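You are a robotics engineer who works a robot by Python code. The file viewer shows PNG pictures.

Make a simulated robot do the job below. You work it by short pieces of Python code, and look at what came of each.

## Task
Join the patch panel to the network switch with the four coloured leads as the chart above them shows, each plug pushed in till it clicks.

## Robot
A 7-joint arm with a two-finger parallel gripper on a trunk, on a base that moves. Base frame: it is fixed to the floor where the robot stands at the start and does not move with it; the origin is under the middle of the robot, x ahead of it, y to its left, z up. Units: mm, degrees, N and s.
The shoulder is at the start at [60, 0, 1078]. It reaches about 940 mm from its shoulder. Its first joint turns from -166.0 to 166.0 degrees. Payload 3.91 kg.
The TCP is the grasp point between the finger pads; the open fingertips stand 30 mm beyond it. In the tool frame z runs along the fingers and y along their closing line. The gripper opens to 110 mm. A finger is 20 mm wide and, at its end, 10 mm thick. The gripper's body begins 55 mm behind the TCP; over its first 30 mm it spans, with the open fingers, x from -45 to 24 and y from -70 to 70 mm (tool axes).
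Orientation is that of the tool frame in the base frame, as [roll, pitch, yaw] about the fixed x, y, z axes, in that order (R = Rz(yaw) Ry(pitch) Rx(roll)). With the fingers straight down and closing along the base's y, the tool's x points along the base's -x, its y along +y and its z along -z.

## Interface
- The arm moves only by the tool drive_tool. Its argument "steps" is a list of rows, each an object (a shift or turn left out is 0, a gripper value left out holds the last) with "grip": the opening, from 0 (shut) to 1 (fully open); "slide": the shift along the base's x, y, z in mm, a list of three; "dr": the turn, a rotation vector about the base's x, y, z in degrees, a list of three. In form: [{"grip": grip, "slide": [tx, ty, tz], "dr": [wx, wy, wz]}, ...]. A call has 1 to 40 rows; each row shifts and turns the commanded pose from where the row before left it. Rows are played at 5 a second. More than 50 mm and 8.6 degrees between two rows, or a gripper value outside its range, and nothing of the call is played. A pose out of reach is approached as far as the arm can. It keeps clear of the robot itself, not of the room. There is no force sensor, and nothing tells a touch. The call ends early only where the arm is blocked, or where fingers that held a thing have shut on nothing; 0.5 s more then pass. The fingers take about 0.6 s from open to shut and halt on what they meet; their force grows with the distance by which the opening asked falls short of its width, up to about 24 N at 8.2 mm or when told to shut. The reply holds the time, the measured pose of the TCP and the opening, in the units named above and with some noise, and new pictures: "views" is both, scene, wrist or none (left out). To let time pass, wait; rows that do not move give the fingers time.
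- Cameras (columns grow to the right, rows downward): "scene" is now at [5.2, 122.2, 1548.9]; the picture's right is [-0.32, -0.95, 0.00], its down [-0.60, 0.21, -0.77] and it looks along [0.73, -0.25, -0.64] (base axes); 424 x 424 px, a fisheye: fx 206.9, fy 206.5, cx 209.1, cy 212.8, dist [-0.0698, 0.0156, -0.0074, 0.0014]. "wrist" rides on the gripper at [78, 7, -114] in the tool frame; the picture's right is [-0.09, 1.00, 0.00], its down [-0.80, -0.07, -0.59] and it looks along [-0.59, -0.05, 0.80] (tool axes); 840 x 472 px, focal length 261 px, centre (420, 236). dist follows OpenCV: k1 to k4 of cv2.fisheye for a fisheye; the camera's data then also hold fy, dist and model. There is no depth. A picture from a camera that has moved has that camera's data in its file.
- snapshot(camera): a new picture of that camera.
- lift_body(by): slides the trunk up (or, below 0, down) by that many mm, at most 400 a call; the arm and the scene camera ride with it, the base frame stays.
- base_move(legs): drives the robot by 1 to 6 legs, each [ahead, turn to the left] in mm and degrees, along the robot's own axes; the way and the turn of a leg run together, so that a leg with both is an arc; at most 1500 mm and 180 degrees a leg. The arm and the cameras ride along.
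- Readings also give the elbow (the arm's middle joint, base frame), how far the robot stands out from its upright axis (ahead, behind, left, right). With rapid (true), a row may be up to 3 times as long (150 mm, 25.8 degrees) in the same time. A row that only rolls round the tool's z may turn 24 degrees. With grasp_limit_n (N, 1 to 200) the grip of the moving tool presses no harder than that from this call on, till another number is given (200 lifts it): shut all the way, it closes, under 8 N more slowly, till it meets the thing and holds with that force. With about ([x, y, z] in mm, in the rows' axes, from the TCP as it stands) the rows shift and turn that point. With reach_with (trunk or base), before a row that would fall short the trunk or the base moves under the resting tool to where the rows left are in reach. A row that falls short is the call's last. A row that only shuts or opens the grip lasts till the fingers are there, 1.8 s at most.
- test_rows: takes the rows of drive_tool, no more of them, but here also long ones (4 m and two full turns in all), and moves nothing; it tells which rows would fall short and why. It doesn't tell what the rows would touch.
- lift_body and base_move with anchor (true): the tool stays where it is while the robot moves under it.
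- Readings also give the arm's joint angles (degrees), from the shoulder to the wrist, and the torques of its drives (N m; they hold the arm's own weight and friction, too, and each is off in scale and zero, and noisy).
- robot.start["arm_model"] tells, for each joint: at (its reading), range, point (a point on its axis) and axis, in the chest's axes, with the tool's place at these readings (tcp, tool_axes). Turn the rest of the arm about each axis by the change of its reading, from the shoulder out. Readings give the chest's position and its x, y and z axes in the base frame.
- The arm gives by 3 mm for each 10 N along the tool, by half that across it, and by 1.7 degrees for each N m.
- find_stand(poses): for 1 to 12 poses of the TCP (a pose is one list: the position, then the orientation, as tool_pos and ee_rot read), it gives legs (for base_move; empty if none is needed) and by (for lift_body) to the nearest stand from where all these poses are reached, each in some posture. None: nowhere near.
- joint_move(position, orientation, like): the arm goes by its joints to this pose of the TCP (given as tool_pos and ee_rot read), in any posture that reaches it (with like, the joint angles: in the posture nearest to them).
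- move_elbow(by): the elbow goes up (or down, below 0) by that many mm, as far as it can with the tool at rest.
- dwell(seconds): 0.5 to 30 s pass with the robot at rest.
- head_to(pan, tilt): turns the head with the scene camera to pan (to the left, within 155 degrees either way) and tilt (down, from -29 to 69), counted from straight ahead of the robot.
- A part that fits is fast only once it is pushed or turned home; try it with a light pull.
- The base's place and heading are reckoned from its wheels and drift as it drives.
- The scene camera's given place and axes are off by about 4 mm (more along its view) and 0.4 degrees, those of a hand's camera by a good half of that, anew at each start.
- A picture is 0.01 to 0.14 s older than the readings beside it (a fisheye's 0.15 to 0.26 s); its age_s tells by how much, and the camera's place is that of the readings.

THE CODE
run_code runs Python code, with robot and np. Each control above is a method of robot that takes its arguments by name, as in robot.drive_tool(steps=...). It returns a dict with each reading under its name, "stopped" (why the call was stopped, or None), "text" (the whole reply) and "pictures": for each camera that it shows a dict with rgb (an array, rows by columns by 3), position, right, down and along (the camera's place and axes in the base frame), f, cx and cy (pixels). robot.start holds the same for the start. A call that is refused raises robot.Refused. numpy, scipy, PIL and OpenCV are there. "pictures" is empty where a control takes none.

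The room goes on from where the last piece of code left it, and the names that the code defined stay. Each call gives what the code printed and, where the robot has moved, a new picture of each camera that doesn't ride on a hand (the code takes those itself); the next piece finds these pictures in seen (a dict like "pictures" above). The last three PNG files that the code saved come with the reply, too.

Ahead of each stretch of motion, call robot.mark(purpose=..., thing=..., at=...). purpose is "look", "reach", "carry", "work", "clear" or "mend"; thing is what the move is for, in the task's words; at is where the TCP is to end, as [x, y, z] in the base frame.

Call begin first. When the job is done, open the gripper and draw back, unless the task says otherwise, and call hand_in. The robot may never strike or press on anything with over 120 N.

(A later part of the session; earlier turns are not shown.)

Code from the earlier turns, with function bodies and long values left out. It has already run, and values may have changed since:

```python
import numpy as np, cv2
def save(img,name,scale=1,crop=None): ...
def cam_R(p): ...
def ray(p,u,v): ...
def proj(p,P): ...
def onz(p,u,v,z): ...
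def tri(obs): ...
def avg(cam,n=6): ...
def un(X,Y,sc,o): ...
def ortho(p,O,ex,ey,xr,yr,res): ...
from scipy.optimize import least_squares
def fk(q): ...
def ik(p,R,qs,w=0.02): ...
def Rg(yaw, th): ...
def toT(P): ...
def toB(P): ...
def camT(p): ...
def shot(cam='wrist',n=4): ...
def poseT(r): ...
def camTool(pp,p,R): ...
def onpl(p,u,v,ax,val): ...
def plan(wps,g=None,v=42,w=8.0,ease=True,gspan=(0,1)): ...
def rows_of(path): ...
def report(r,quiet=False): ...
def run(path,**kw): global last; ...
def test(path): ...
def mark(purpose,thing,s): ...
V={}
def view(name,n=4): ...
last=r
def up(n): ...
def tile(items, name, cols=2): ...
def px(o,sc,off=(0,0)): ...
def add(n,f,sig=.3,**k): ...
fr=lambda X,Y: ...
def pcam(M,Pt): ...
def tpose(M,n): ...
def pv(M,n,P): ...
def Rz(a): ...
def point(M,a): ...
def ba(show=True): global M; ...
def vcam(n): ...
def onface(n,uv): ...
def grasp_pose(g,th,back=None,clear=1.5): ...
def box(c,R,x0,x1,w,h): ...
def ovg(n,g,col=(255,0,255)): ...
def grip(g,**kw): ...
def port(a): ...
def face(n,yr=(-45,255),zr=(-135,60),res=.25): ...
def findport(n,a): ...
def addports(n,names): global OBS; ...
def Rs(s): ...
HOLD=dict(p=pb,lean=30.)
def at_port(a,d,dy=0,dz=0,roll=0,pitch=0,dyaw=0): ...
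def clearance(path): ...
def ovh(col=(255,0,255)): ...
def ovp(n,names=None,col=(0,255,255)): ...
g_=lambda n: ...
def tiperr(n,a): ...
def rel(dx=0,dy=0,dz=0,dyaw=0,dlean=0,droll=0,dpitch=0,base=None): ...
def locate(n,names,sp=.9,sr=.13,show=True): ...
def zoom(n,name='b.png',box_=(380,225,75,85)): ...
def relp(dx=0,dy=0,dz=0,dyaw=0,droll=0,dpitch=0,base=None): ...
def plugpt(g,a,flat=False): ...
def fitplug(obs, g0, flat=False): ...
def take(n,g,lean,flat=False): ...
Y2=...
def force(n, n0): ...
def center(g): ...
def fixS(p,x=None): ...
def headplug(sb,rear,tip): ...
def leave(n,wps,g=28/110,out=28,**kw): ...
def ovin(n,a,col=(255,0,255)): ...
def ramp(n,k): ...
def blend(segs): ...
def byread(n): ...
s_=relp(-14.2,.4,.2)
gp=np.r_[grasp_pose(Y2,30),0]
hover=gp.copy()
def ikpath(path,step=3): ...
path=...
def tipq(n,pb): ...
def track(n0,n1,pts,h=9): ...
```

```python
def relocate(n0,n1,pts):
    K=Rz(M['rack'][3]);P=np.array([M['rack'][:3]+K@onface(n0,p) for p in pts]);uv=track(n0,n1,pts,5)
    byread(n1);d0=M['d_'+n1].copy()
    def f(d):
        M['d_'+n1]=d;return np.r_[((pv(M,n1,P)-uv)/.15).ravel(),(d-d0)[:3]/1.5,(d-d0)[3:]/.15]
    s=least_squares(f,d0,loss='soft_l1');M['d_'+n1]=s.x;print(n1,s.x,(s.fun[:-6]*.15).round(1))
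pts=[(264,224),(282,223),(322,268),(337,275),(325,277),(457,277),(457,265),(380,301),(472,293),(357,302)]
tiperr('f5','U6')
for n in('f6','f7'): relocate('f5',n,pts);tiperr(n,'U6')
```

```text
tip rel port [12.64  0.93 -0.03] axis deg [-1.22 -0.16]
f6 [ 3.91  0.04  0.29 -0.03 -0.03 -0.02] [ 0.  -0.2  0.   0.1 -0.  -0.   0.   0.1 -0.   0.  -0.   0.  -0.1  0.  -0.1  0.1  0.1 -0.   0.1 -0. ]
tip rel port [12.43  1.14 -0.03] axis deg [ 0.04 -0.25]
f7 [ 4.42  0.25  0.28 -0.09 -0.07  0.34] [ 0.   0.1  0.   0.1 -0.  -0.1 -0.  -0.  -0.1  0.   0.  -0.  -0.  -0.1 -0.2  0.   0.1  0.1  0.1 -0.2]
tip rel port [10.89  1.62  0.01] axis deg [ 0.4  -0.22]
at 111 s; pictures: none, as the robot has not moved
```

```python
run(plan([relp(-2.0)],v=6));view('f8')
relocate('f5','f8',pts);e=tiperr('f8','U6');force('f8','f3');tile([(g_(n),380,225,75,85,8) for n in('f7','f8')],'b.png')
```

```text
t 111.9 cmd [  394.78 -1044.89   934.91    -1.13    30.     -90.       0.3 ] err [ 3.75 -0.49  0.19] [ 0.07 -0.03  0.33] open 11.3 
   q [-7.4, 65.4, -28.3, 91.9, -115.9, 55.4, 80.5] tau [0.26, -32.36, -2.95, -0.93, 1.76, 1.5, -0.07] stop None {"joints allow a turn about the tool's z of": [100.0, -350.0]}
f8 [ 4.18  0.29  0.31 -0.07 -0.05  0.36] [ 0.   0.   0.1  0.2 -0.1 -0.  -0.1 -0.1 -0.1  0.   0.1  0.1 -0.1 -0.   0.  -0.   0.1 -0.   0.  -0. ]
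tip rel port [8.66 1.67 0.02] axis deg [ 0.41 -0.24]
force N [-9.77  2.52  0.86]
at 112 s; pictures: scene, b.png
```

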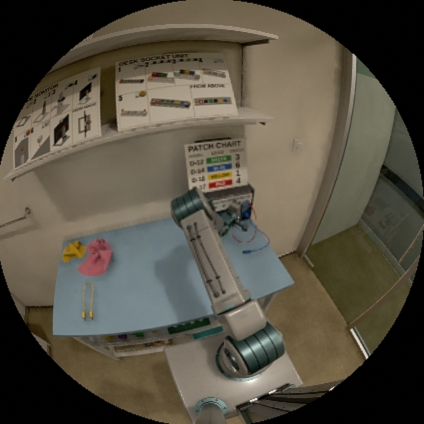

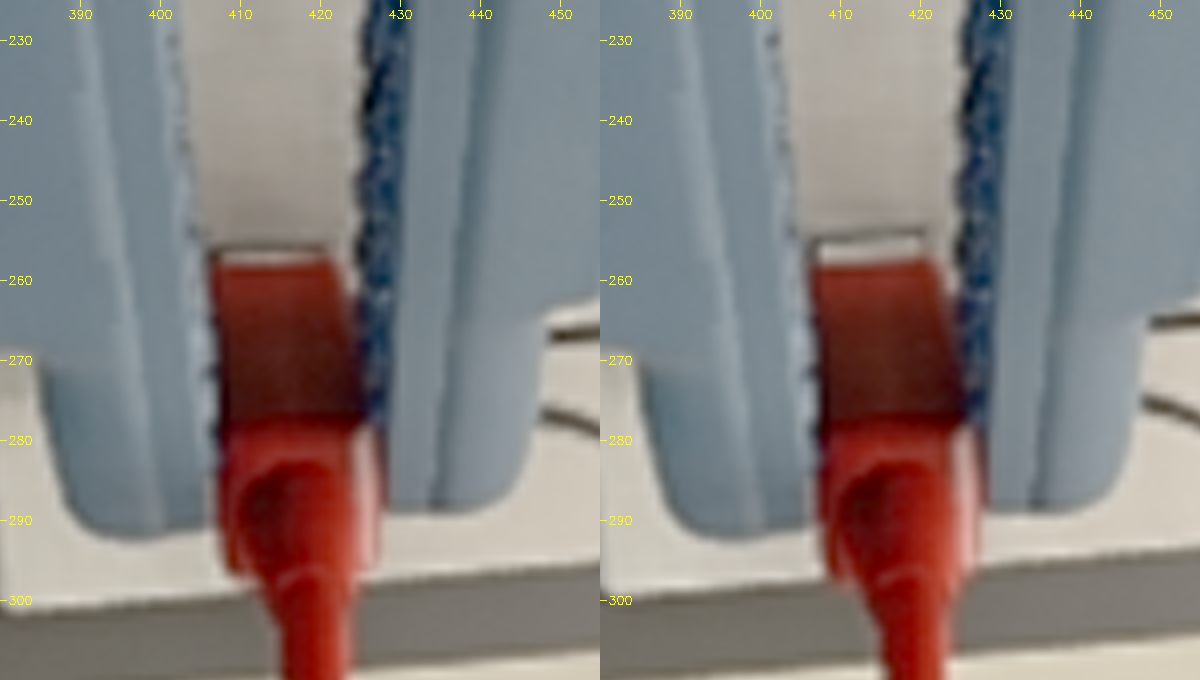

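```python
s_in=V['f3']['cmd'].copy();s_in=relp(0,.2,-.3,base=s_in)   # tip about 5.3 mm out
mark('mend','red plug: draw clear and press home again in D-17',relp(18,base=s_in))
run(plan([relp(3.5,base=s_in)],v=5));view('f9');force('f9','f3')
pts2=[(322,268),(337,275),(325,277),(457,277),(457,265),(380,301),(472,293),(357,302)]
run(plan([relp(10.5,base=s_in)],v=3));view('f10');F=force('f10','f3')
assert F[0]<8
for n,d in(('f11',25),('f12',29),('f13',32)):
    run(plan([relp(d,base=s_in)],v=3.5));view(n);relocate('f5',n,pts);tiperr(n,'U6');force(n,'f3')
tile([(g_(n),380,225,75,85,6) for n in('f9','f10','f11','f12','f13','f5')],'b.png',3)
```

```text
t 112.7 cmd [  388.67 -1044.97   934.86    -1.13    30.     -90.       0.3 ] err [-0.87 -0.89 -0.76] [ 0.07 -0.03 -0.17] open 11.3 
   q [-7.6, 64.9, -28.4, 93.6, -116.1, 56.0, 81.5] tau [-1.26, -33.71, -3.11, -2.94, 0.03, 1.22, -0.08] stop None {"joints allow a turn about the tool's z of": [130.0, -270.0]}
force N [-0.65  0.65  0.56]
t 113.8 cmd [  395.67 -1045.11   934.86    -1.13    30.     -90.       0.3 ] err [-1.73  0.56 -0.06] [ 0.16  0.02 -0.37] open 11.3 
   q [-7.5, 65.3, -28.3, 92.3, -115.2, 55.6, 80.1] tau [-2.32, -34.46, -2.9, -4.16, -0.91, 1.2, -0.02] stop None {"joints allow a turn about the tool's z of": [100.0, -260.0]}
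force N [3.7  0.57 0.91]
t 115.2 cmd [  410.17 -1045.39   934.86    -1.13    30.     -90.       0.3 ] err [-8.03  0.41  0.24] [ 0.07 -0.03 -0.97] open 11.3 
   q [-7.1, 66.2, -27.9, 89.4, -113.1, 55.2, 77.6] tau [-3.56, -36.49, -2.45, -7.16, -3.61, 0.63, -0.07] stop None {"joints allow a turn about the tool's z of": [140.0, -260.0]}
f11 [-6.64  0.99  0.41 -0.03 -0.03 -0.97] [ 0.   0.   0.   0.   0.  -0.  -0.  -0.  -0.   0.   0.   0.  -0.  -0.  -0.1  0.1  0.1 -0.1 -0.  -0. ]
tip rel port [12.62  1.    0.04] axis deg [-0.92 -0.26]
force N [17.86 -2.62  0.27]
t 115.9 cmd [  414.17 -1045.47   934.86    -1.13    30.     -90.       0.3 ] err [-11.67   0.54   0.24] [ 0.07 -0.03 -1.47] open 11.3 
   q [-7.0, 66.4, -27.8, 88.9, -112.2, 55.2, 76.7] tau [-6.28, -37.55, -2.39, -8.69, -5.06, 0.31, -0.08] stop None {"joints allow a turn about the tool's z of": [140.0, -260.0]}
f12 [-10.25   1.09   0.34  -0.05  -0.04  -1.48] [ 0.   0.   0.   0.  -0.  -0.1  0.   0.  -0.  -0.   0.  -0.  -0.1 -0.  -0.1 -0.   0.1  0.   0.   0. ]
tip rel port [12.77  0.68 -0.02] axis deg [-1.42 -0.25]
force N [24.44 -2.41  0.4 ]
t 116.7 cmd [  417.17 -1045.53   934.86    -1.13    30.     -90.       0.3 ] err [-11.95  -0.67  -0.06] [-0.1  -0.12 -1.57] open 11.4 
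   q [-6.9, 66.6, -27.7, 88.1, -111.8, 55.1, 76.2] tau [-5.77, -38.15, -2.21, -9.28, -5.44, 0.08, -0.09] stop None {"joints allow a turn about the tool's z of": [140.0, -250.0]}
f13 [-10.84   0.58   0.28  -0.09  -0.1   -1.6 ] [-0.  -0.   0.1  0.2 -0.  -0.   0.  -0.1 -0.  -0.   0.1 -0.   0.1  0.  -0.2  0.  -0.  -0.1 -0.   0.1]
tip rel port [15.13  0.08 -0.01] axis deg [-1.54 -0.19]
force N [27.3  -3.82 -0.02]
at 117 s; pictures: scene, b.png
```

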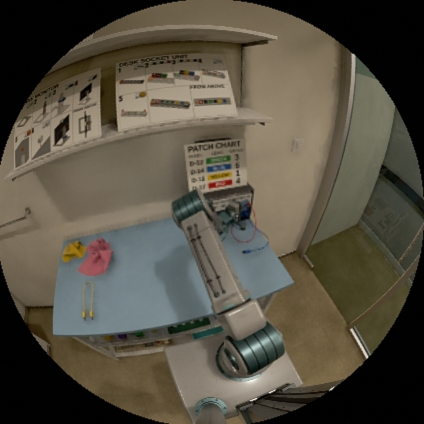

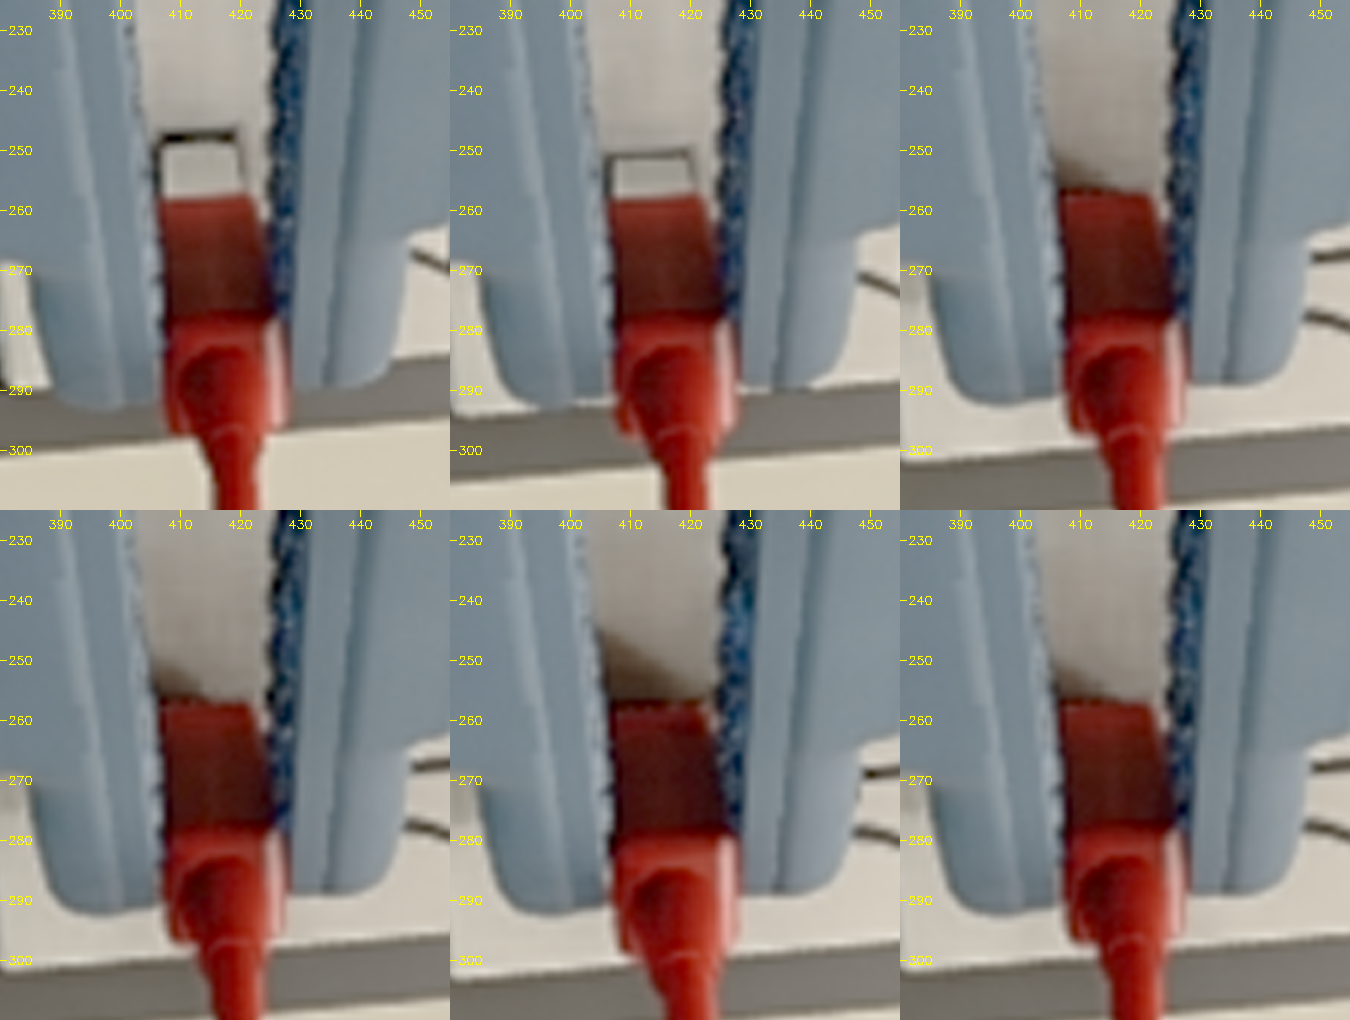

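```python
s_=relp(-10.85-5.6,.2,.1)
mark('work','red plug: light pull to check the latch',s_)
run(plan([s_],v=6));view('f14');relocate('f5','f14',pts);tiperr('f14','U6');force('f14','f3')
tile([(g_(n),380,225,75,85,8) for n in('f13','f14')],'b.png',3)
```

```text
t 118.1 cmd [  400.73 -1045.     934.96    -1.13    30.     -90.       0.3 ] err [ 3.46 -1.04 -0.06] [ 0.07 -0.03  0.23] open 11.3 
   q [-7.0, 65.7, -28.2, 90.6, -115.3, 55.0, 79.5] tau [1.27, -32.47, -3.6, -1.85, 1.17, 1.51, -0.01] stop None {"joints allow a turn about the tool's z of": [100.0, -260.0]}
f14 [ 3.75 -0.43  0.29 -0.05 -0.04  0.23] [ 0.   0.   0.1  0.1 -0.  -0.1 -0.   0.  -0.1  0.   0.  -0.   0.   0.  -0.2 -0.   0.1 -0.1 -0.  -0. ]
tip rel port [14.14  0.85  0.03] axis deg [ 0.28 -0.25]
force N [-5.58 -0.33  0.86]
at 118 s; pictures: scene, b.png
```

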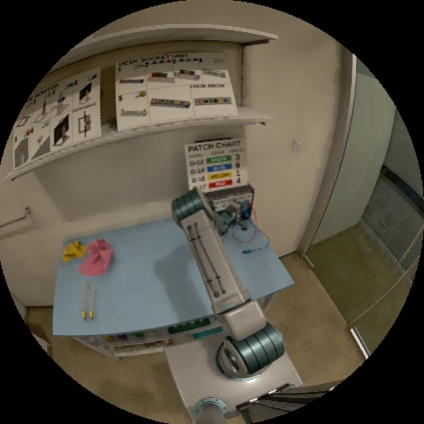

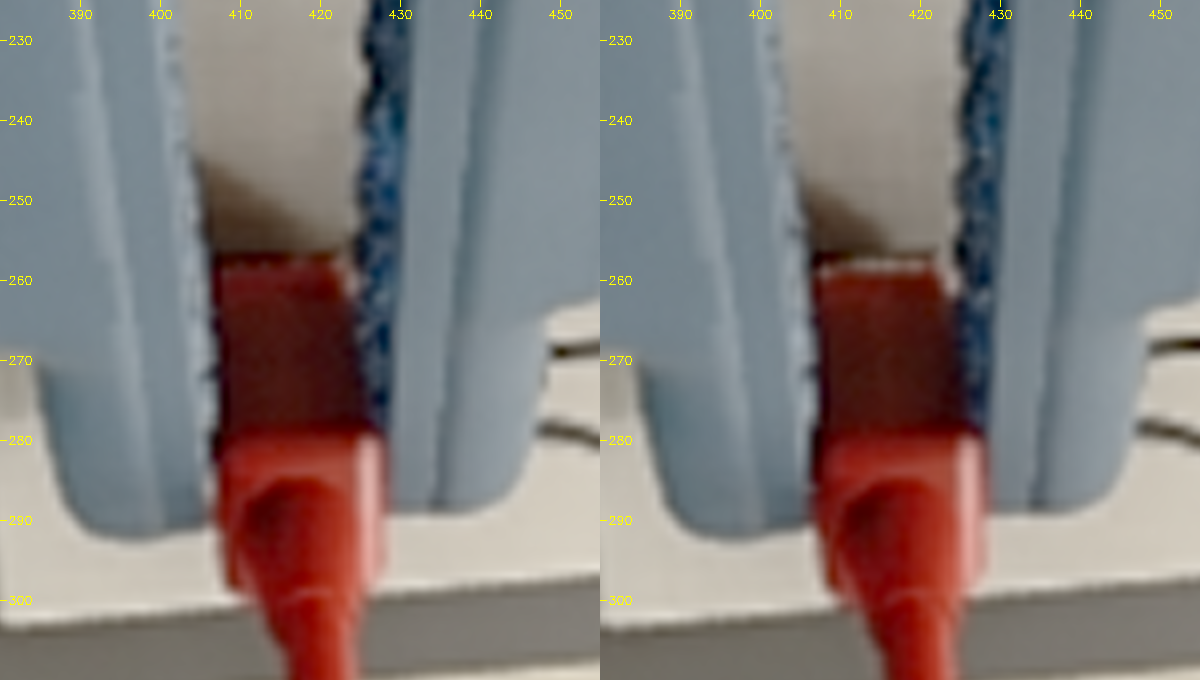

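```python
locate('c11',['U3','U4','U5','U6','L5','L6'])
def crop(n,a,w=56,sc=11,ov=True):
    c=pv(M,n,port(a)-[12,0,0])[0].astype(int);return (g_(n),int(c[0]-w//2),int(c[1]-w//2),w,w,sc,ovin(n,a) if ov else [])
L=[('c11','L3'),('e7','L4'),('f5','L6')]
tile([crop(n,a,ov=False) for n,a in L]+[crop(n,a) for n,a in L],'a.png',3)
L=[('e4','L3'),('e4','L4'),('e8','L3')]
tile([crop(n,a,ov=False) for n,a in L]+[crop(n,a) for n,a in L],'b.png',3)
```

```text
c11 dev [-0.02 -0.76  0.92 -0.    0.11  0.03] res px 0.04 [4, 5, 5, 7, 5, 4]
at 118 s; pictures: a.png, b.png
```

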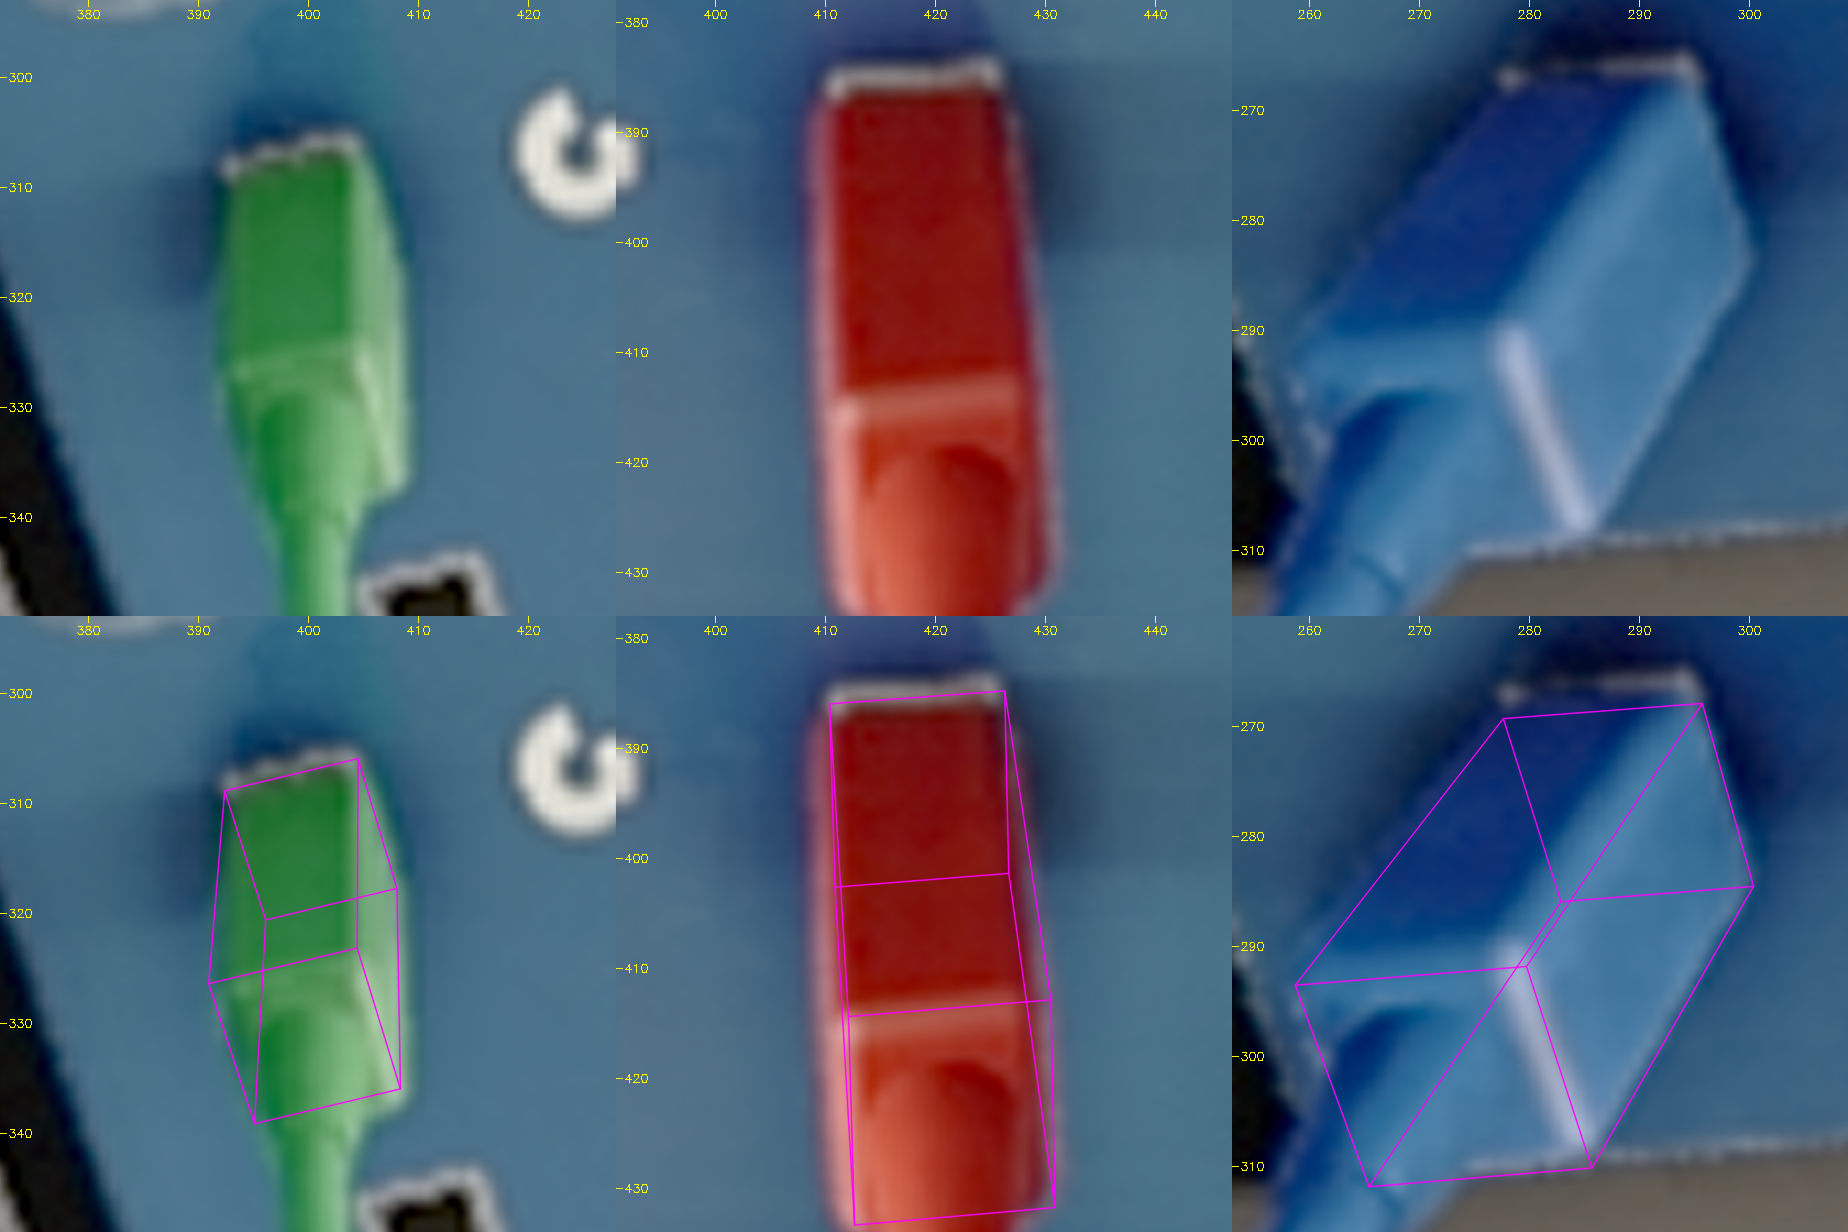

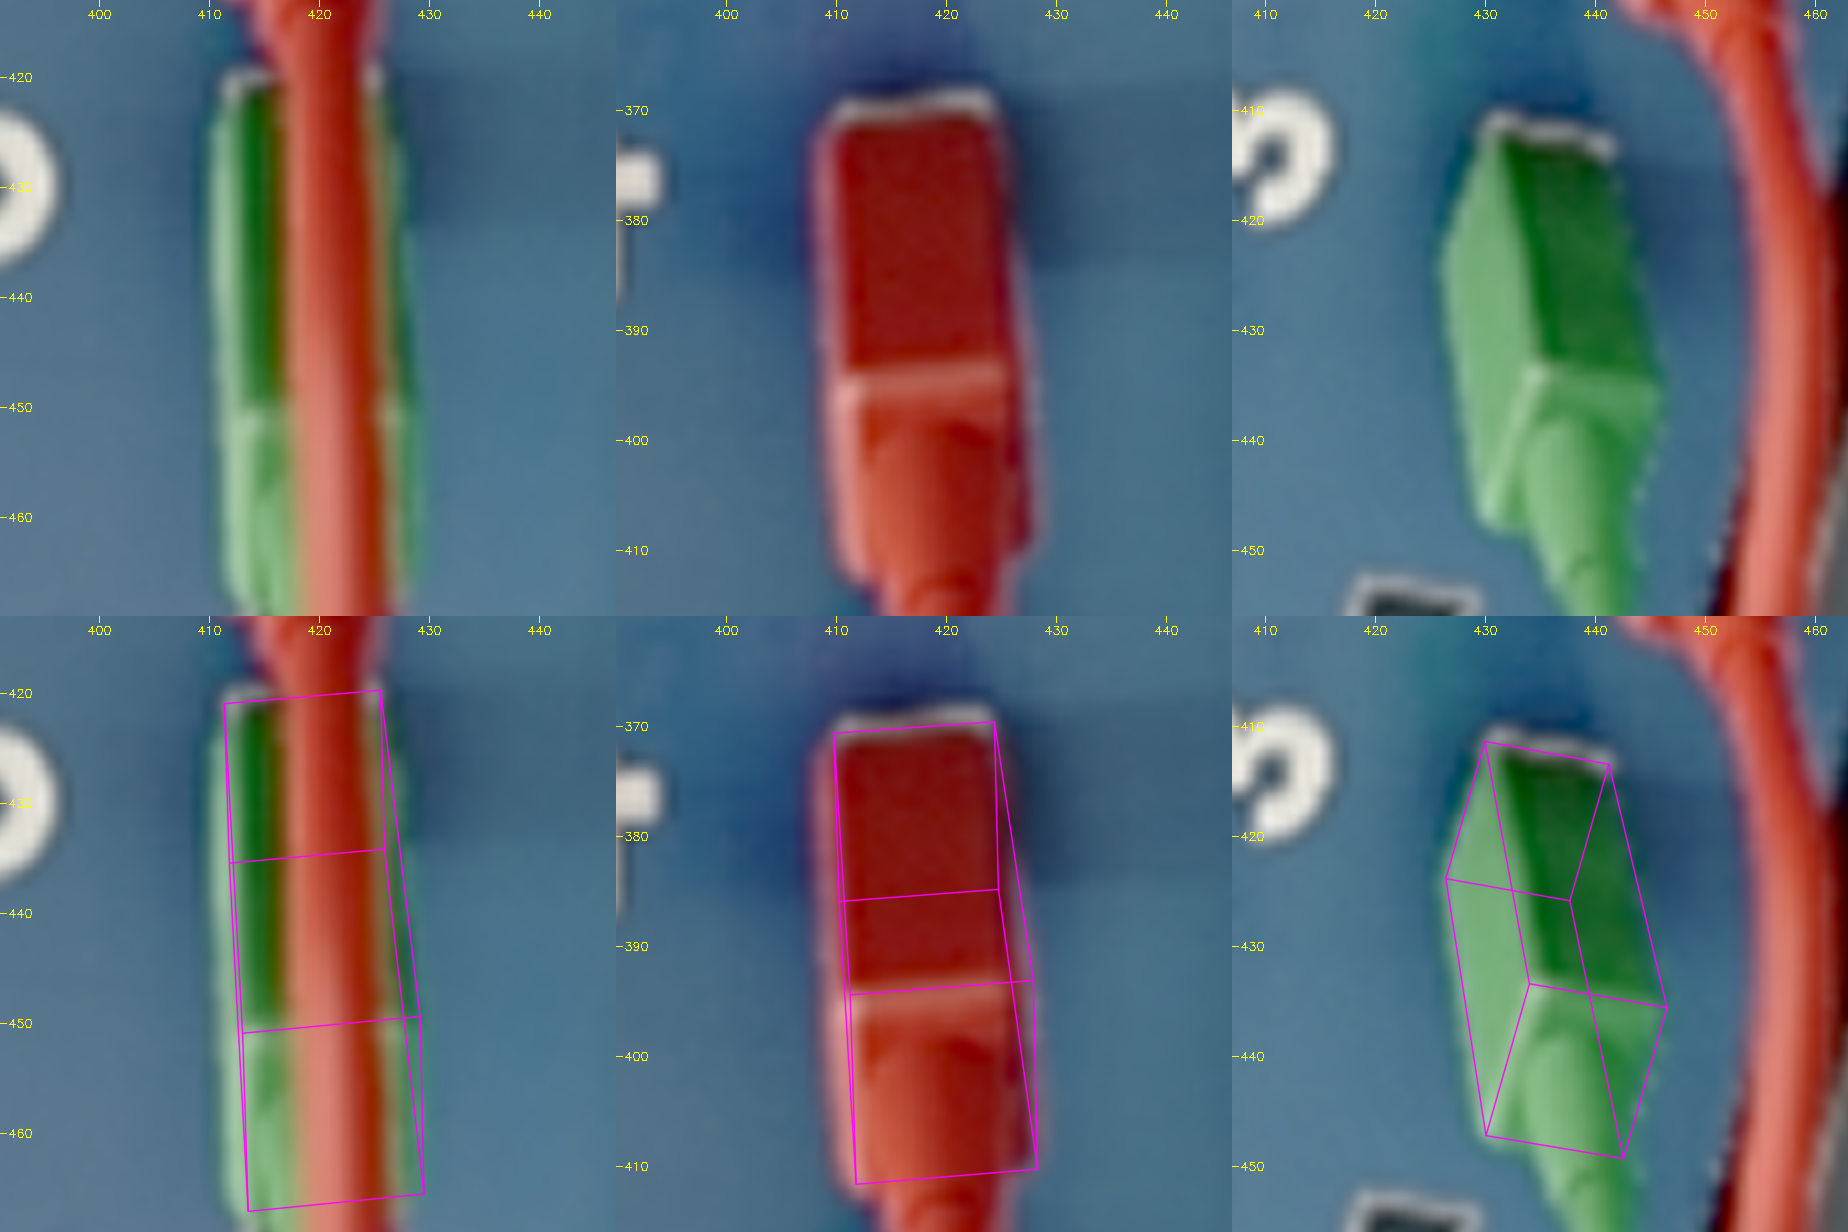

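```python
run(plan([relp(-2.4)],v=6));view('f15');relocate('f5','f15',pts);tiperr('f15','U6');force('f15','f3')
tile([(g_(n),380,225,75,85,8) for n in('f14','f15')],'b.png',3)
```

```text
t 118.8 cmd [  398.33 -1044.96   934.96    -1.13    30.     -90.       0.3 ] err [ 3.62 -0.92 -0.66] [ 0.07 -0.03  0.23] open 11.3 
   q [-7.1, 65.6, -28.3, 91.1, -115.6, 55.2, 79.9] tau [0.08, -33.14, -3.12, -0.99, 1.72, 1.57, -0.09] stop None {"joints allow a turn about the tool's z of": [100.0, -260.0]}
f15 [ 3.75 -0.42  0.27 -0.05 -0.04  0.24] [ 0.  -0.1  0.   0.1 -0.1  0.   0.   0.1 -0.   0.1  0.1 -0.  -0.1 -0.  -0.1  0.   0.1 -0.   0.  -0.2]
tip rel port [11.74  0.86  0.01] axis deg [ 0.29 -0.25]
force N [-9.74  2.66  1.18]
at 119 s; pictures: scene, b.png
```

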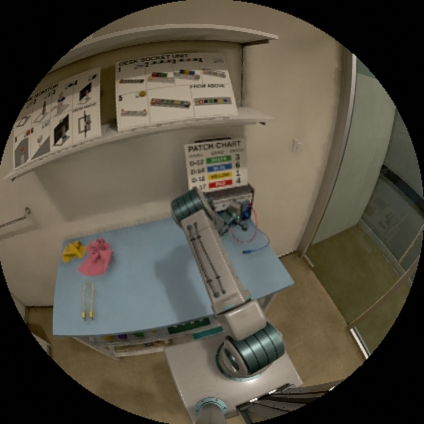

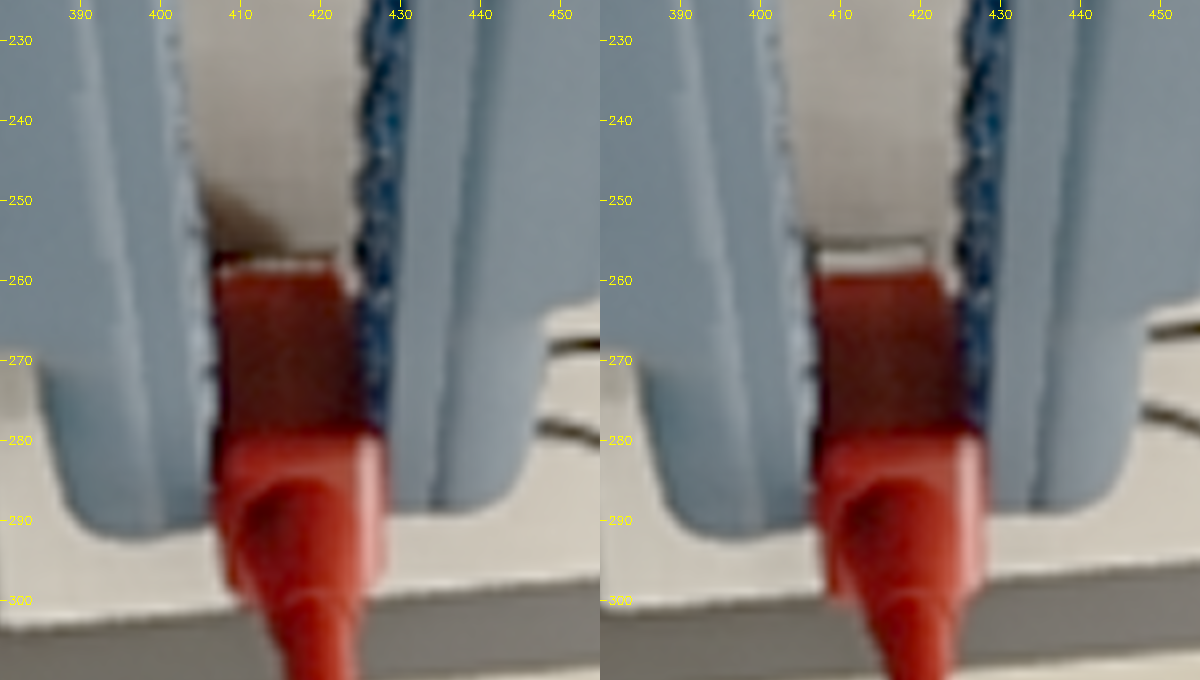

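```python
sh=relp(7.05,-.6,.1)   # hand at rest with the plug home
mark('mend','red plug: draw clear and press home again in D-17',sh)
run(plan([relp(-15.2,base=sh)],v=5)+[(relp(d,base=sh),0.) for d in(-14.2,-12.2,-10,-8.5)]);view('f16');F=force('f16','f3')
assert F[0]<8
run(plan([relp(8,base=sh)],v=3.5));view('f17');relocate('f5','f17',pts);tiperr('f17','U6');force('f17','f3')
mark('work','red plug: light pull to check the latch',relp(-2.6,base=sh))
run(plan([relp(-2.6,base=sh)],v=6));view('f18');relocate('f5','f18',pts);tiperr('f18','U6');force('f18','f3')
tile([(g_(n),380,225,75,85,7) for n in('f16','f17','f18')],'b.png',3)
```

```text
t 120.7 cmd [  396.86 -1045.53   935.06    -1.13    30.     -90.       0.3 ] err [-1.02  0.09  0.14] [ 0.12 -0.12 -0.37] open 11.3 
   q [-7.4, 65.3, -28.2, 92.0, -115.2, 55.5, 80.1] tau [-1.26, -34.09, -2.97, -3.91, -0.76, 1.27, 0.0] stop None {"joints allow a turn about the tool's z of": [100.0, -260.0]}
force N [ 3.15 -0.13  0.9 ]
t 122.3 cmd [  413.36 -1045.85   935.06    -1.13    30.     -90.       0.3 ] err [-8.01  1.35 -0.26] [-0.02 -0.08 -1.07] open 11.3 
   q [-6.9, 66.4, -27.8, 88.6, -112.6, 55.1, 76.9] tau [-3.84, -36.59, -2.64, -7.27, -3.73, 0.56, -0.04] stop None {"joints allow a turn about the tool's z of": [140.0, -260.0]}
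f17 [-7.11  0.75  0.15 -0.07 -0.06 -1.15] [-0.  -0.1  0.1  0.2 -0.1 -0.1  0.1  0.  -0.   0.   0.1 -0.1 -0.  -0.1 -0.2  0.1  0.   0.   0.   0. ]
tip rel port [15.27  0.24  0.02] axis deg [-1.1  -0.23]
force N [18.57 -2.85  0.34]
t 123.3 cmd [  402.76 -1045.64   935.06    -1.13    30.     -90.       0.3 ] err [2.83 0.26 0.74] [ 0.12 -0.12 -0.07] open 11.3 
   q [-7.0, 65.9, -28.1, 90.1, -114.8, 55.0, 79.0] tau [-2.16, -33.79, -2.7, -1.78, 0.64, 1.37, -0.04] stop None {"joints allow a turn about the tool's z of": [100.0, -260.0]}
f18 [ 2.81 -0.    0.16 -0.05 -0.08 -0.03] [ 0.  -0.   0.   0.1 -0.   0.   0.   0.  -0.1  0.   0.1 -0.1  0.   0.  -0.1 -0.   0.  -0.  -0.  -0.1]
tip rel port [15.12  0.47  0.03] axis deg [ 0.03 -0.21]
force N [-5.57  3.75  0.98]
at 123 s; pictures: scene, b.png
```

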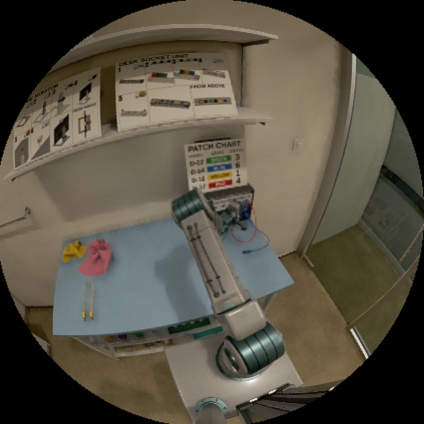

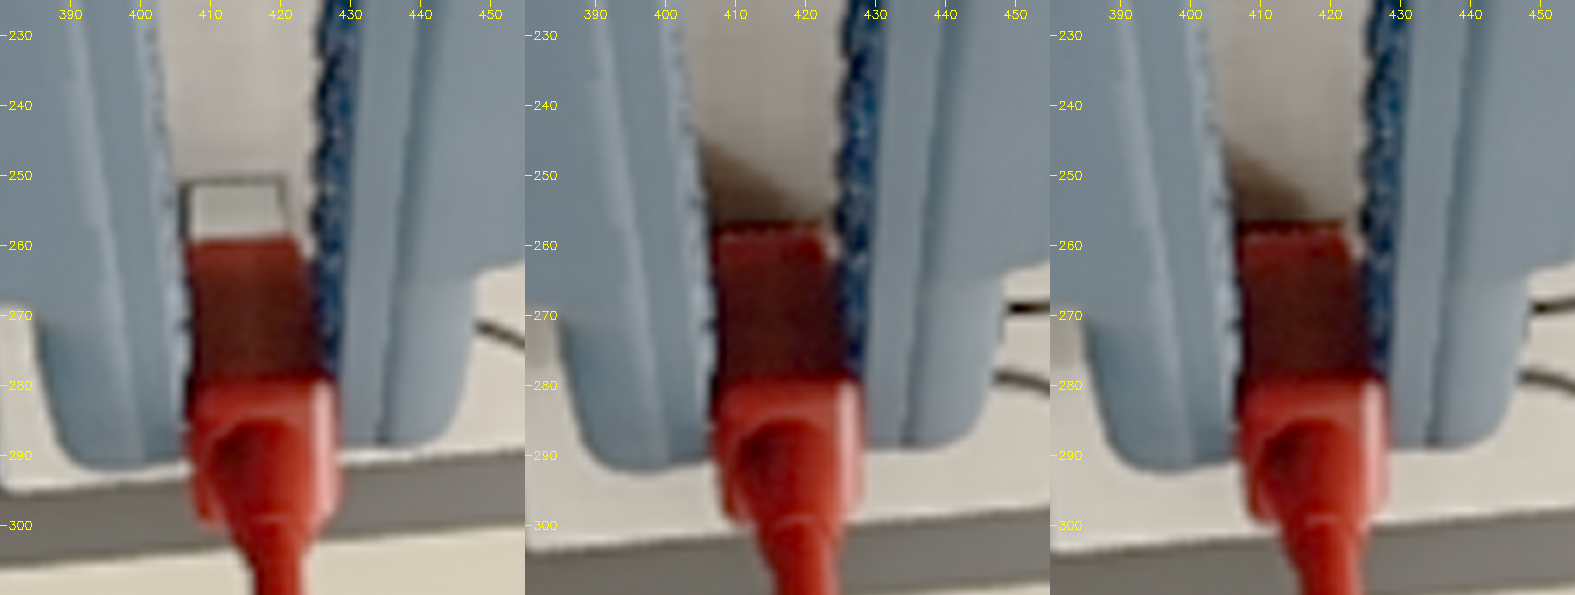

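```python
def facepts(n,names):
    P=[]
    for a in names:
        P+=list(pv(M,n,[port(a)]));
        P+=list(pv(M,n,[port(a)+[0,0,25.5]]))
    return [tuple(p) for p in P]
def track(n0,n1,pts,h=9):
    A=g_(n0).mean(2).astype(np.uint8);B=g_(n1).mean(2).astype(np.uint8)
    return cv2.calcOpticalFlowPyrLK(A,B,np.float32(pts),None,winSize=(2*max(h,12)+1,)*2,maxLevel=1,criteria=(3,50,.001))[0]
H0=dict(HOLD)
for a,pbv,lean,names,ref,others in(('L3',[27.1,-.1,-26.66],30,['U3','U4','U5','U6'],'c7',['c8','c9','c10']),('L4',[30.42,.55,-24.64],40,['U1','U2','U3','U4'],'d7',['d8']),('L6',[32,.25,-23.05],46,['U4','U5','U6'],'e6',['e7'])):
    HOLD.update(p=Rg(0,lean).T@pbv,lean=lean);print(a);tiperr(ref,a)
    for n in others:
        relocate(ref,n,facepts(ref,names));tiperr(n,a)
HOLD.update(H0)
tile([(g_(n),395,245,45,62,10) for n in('c7','c8','c9','c10')],'b.png',4)
```

```text
L3
tip rel port [20.99  0.41 -0.51] axis deg [ 0.09 -0.69]
c8 [-1.98 -0.09 -0.08  0.05  0.09 -0.48] [-0.1  0.1  0.   0.  -0.  -0.   0.1  0.1 -0.  -0.2  0.1  0.  -0.1 -0.   0.   0. ]
tip rel port [20.99 -0.06 -0.68] axis deg [-0.39 -0.78]
c9 [10.36 -1.66 -0.11  0.19  0.21  0.8 ] [-0.1 -0.   0.1 -0.   0.1  0.   0.   0.1  0.   0.  -0.1  0.1  0.1 -0.2 -0.  -0. ]
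tip rel port [21.34 -0.07 -0.46] axis deg [ 0.9 -0.9]
c10 [12.29 -1.74 -0.21  0.16  0.23  1.32] [-0.1  0.   0.  -0.2  0.1  0.  -0.   0.1  0.   0.  -0.2  0.2  0.1 -0.3 -0.1 -0. ]
tip rel port [20.7   0.26 -0.57] axis deg [ 1.41 -0.92]
L4
tip rel port [11.38 -1.55  0.51] axis deg [ 1.45 -0.79]
d8 [ 3.97 -0.3   0.42 -0.03  0.08 -0.3 ] [ 0.   0.  -0.1  0.   0.  -0.   0.  -0.   0.  -0.   0.  -0.  -0.   0.  -0.   0. ]
tip rel port [11.31 -1.79  0.53] axis deg [-0.36 -0.77]
L6
tip rel port [10.78 -1.11  0.06] axis deg [ 1.24 -0.77]
e7 [ 4.63 -0.14  0.48 -0.13  0.07 -0.35] [ 0.  -0.  -0.  -0.   0.   0.  -0.1 -0.   0.   0.   0.   0. ]
tip rel port [10.75 -1.23  0.19] axis deg [-0.41 -0.65]
at 123 s; pictures: b.png
```

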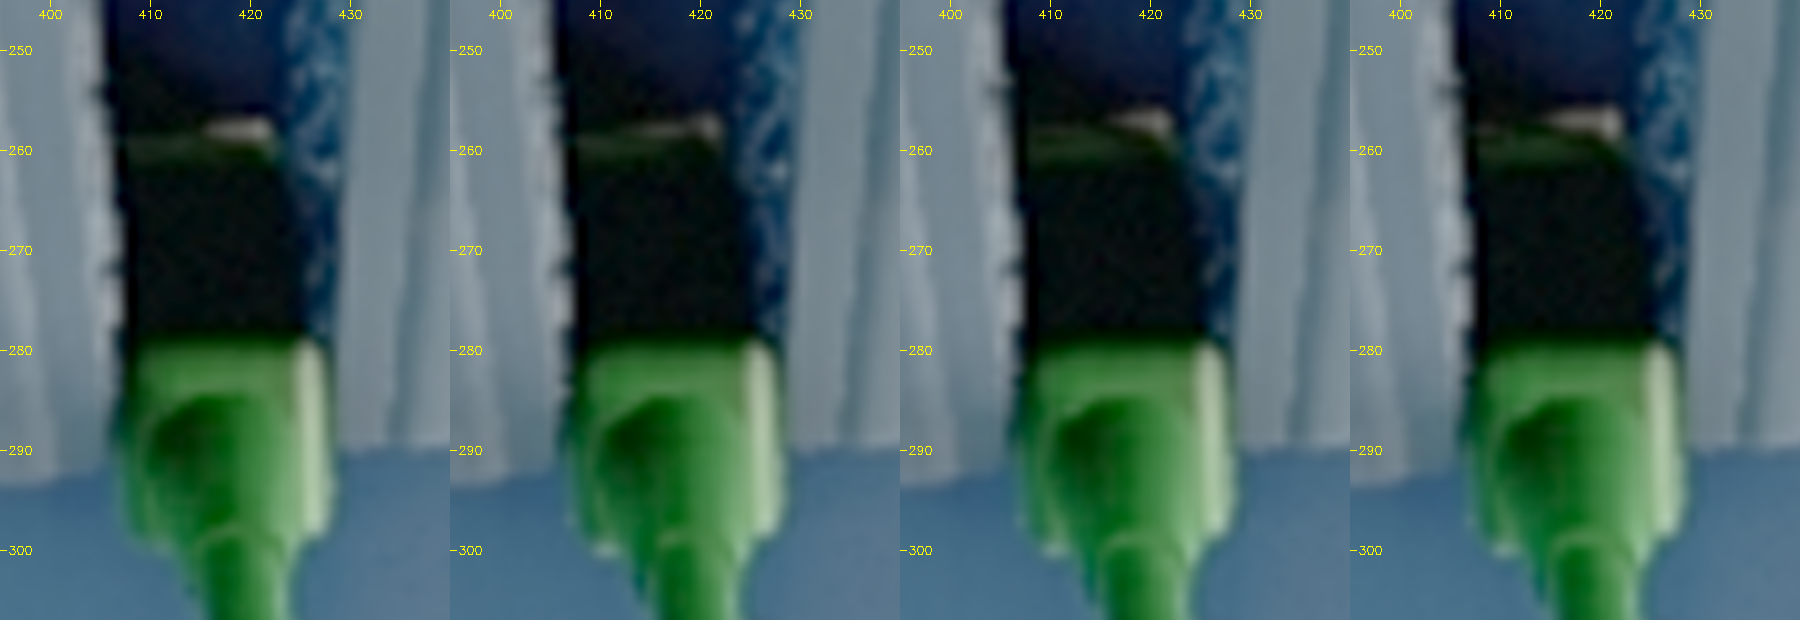

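```python
HOLD.update(p=Rg(0,30).T@[27.6,-.1,-27.1],lean=30.,flat=False)
KW=dict(roll=-87.,pitch=.7)
sg=at_port('L3',0,dz=-.2,**KW);pre=sg.copy();pre[:3]-=27*Rs(sg)[:,2];print(sg,V['c9']['cmd'])
path,s1=leave('f18',[rel(-12,-45,80,base=pre),rel(-3,3,40,base=pre)],out=22,v=36)
mark('clear','red plug in panel port D-17',path[4][0])
run(path[:5])
mark('mend','green plug in switch port 3: seat it again',sg)
run(path[5:]);view('g0');sb=shot('scene',3)
tile([(sb['rgb'],170,150,150,170,5)],'a.png');tile([('g0',0,0,840,472,2,ovp('g0'))],'b.png')
```

```text
[ 406.2  -919.53  856.74   -1.13   30.    -87.      0.7 ] [ 403.55 -919.18  856.95   -1.09   30.    -87.1     0.7 ]
min clear bench(body,wrist,cam) face(body,wrist,cam) [ 43.5   47.51  71.87  13.06  76.42 144.22]
7 every row is in reach
t 125.1 cmd [ 383.83 -978.6   936.87   -1.13   30.    -88.29    0.53] err [-1.79  0.11  0.13] [-0.09  0.06  0.14] open 28.0 
   q [-13.4, 61.7, -25.7, 98.1, -110.8, 58.7, 78.8] tau [-0.7, -31.49, -2.83, -2.9, -0.16, 1.18, -0.07] stop None {"joints allow a turn about the tool's z of": [100.0, -260.0]}
t 126.4 cmd [ 390.23 -892.86  898.13   -1.13   30.    -87.      0.7 ] err [-1.55 -0.12  0.57] [-0.17  0.01  0.07] open 28.0 
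   q [-19.1, 65.3, -20.8, 94.8, -101.5, 63.4, 74.9] tau [-0.9, -31.99, -2.22, -2.75, -0.37, 1.08, 0.01] stop None {"joints allow a turn about the tool's z of": [100.0, -250.0]}
at 126 s; pictures: scene, a.png, b.png
```

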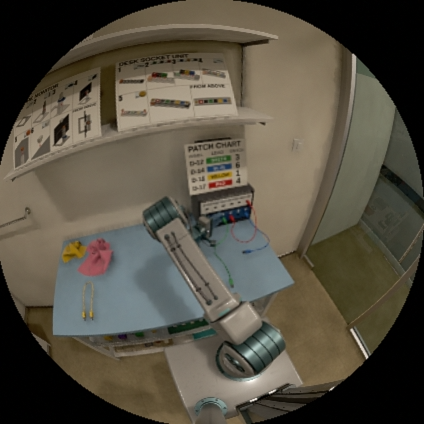

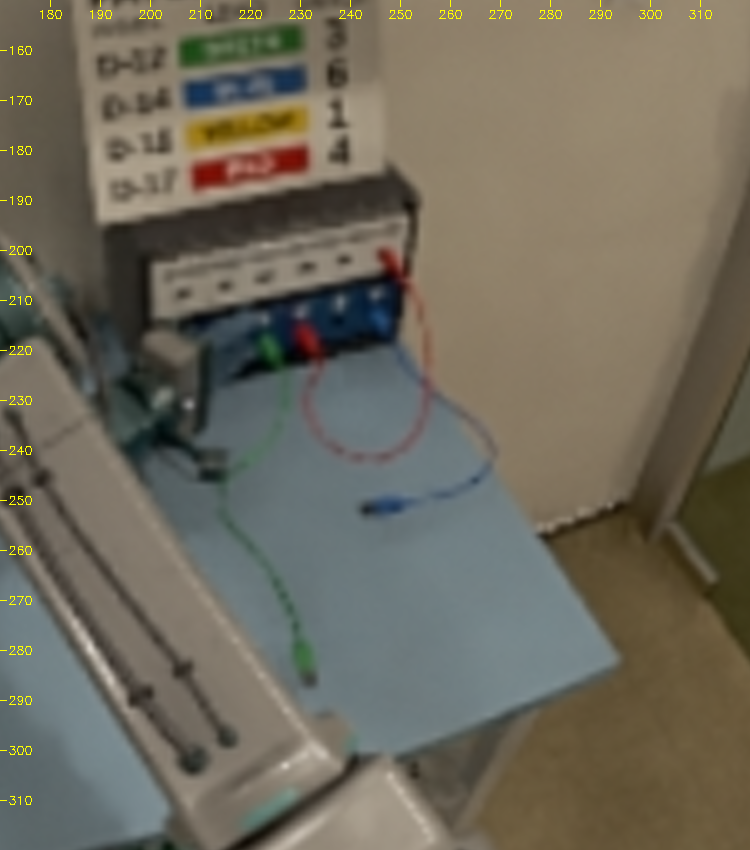

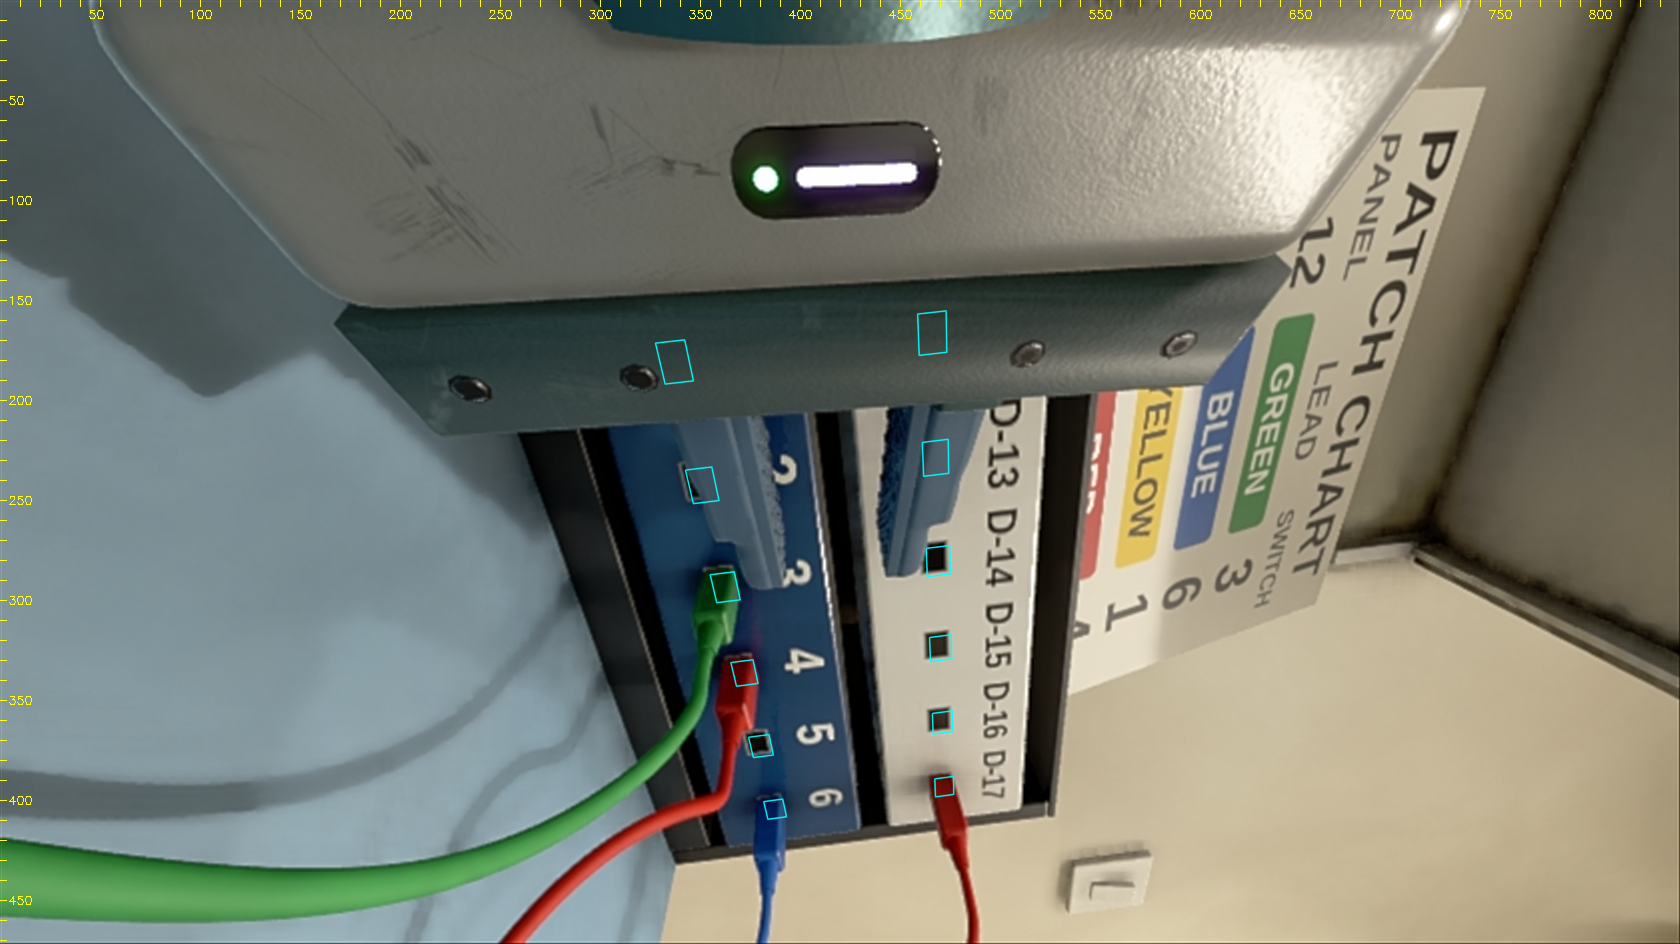

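```python
run(plan([rel(0,0,4,base=pre),sg],v=16));view('g1')
NM=['U3','U4','U5'];locate('g1',NM);e=tiperr('g1','L3');zoom('g1');tile([('g1',0,0,840,472,1.5)],'a.png')
locate('g0',['U4','U5','L5'])
L=[('g0','L3'),('g0','L4'),('g0','U6'),('g1','U6')]
tile([crop(n,a,sc=8,ov=False) for n,a in L]+[crop(n,a,sc=8) for n,a in L],'c.png',4)
```

```text
t 128.1 cmd [ 406.2  -919.53  856.74   -1.13   30.    -87.      0.7 ] err [-1.42 -1.47 -0.14] [-0.17  0.01  0.17] open 28.0 
   q [-15.9, 72.1, -21.2, 88.0, -102.4, 62.0, 75.9] tau [-1.74, -34.62, -2.32, -2.3, -0.34, 1.08, 0.0] stop None {"joints allow a turn about the tool's z of": [100.0, -250.0]}
g1 dev [-1.28 -1.24  0.81 -0.11 -0.01  0.19] res px 0.06 [9, 7, 8]
tip rel port [12.56 -1.08  0.46] axis deg [ 0.25 -0.68]
g0 dev [-1.19 -1.3   1.07 -0.21  0.04  0.06] res px 0.08 [7, 7, 22]
at 128 s; pictures: scene, b.png, a.png, c.png
```

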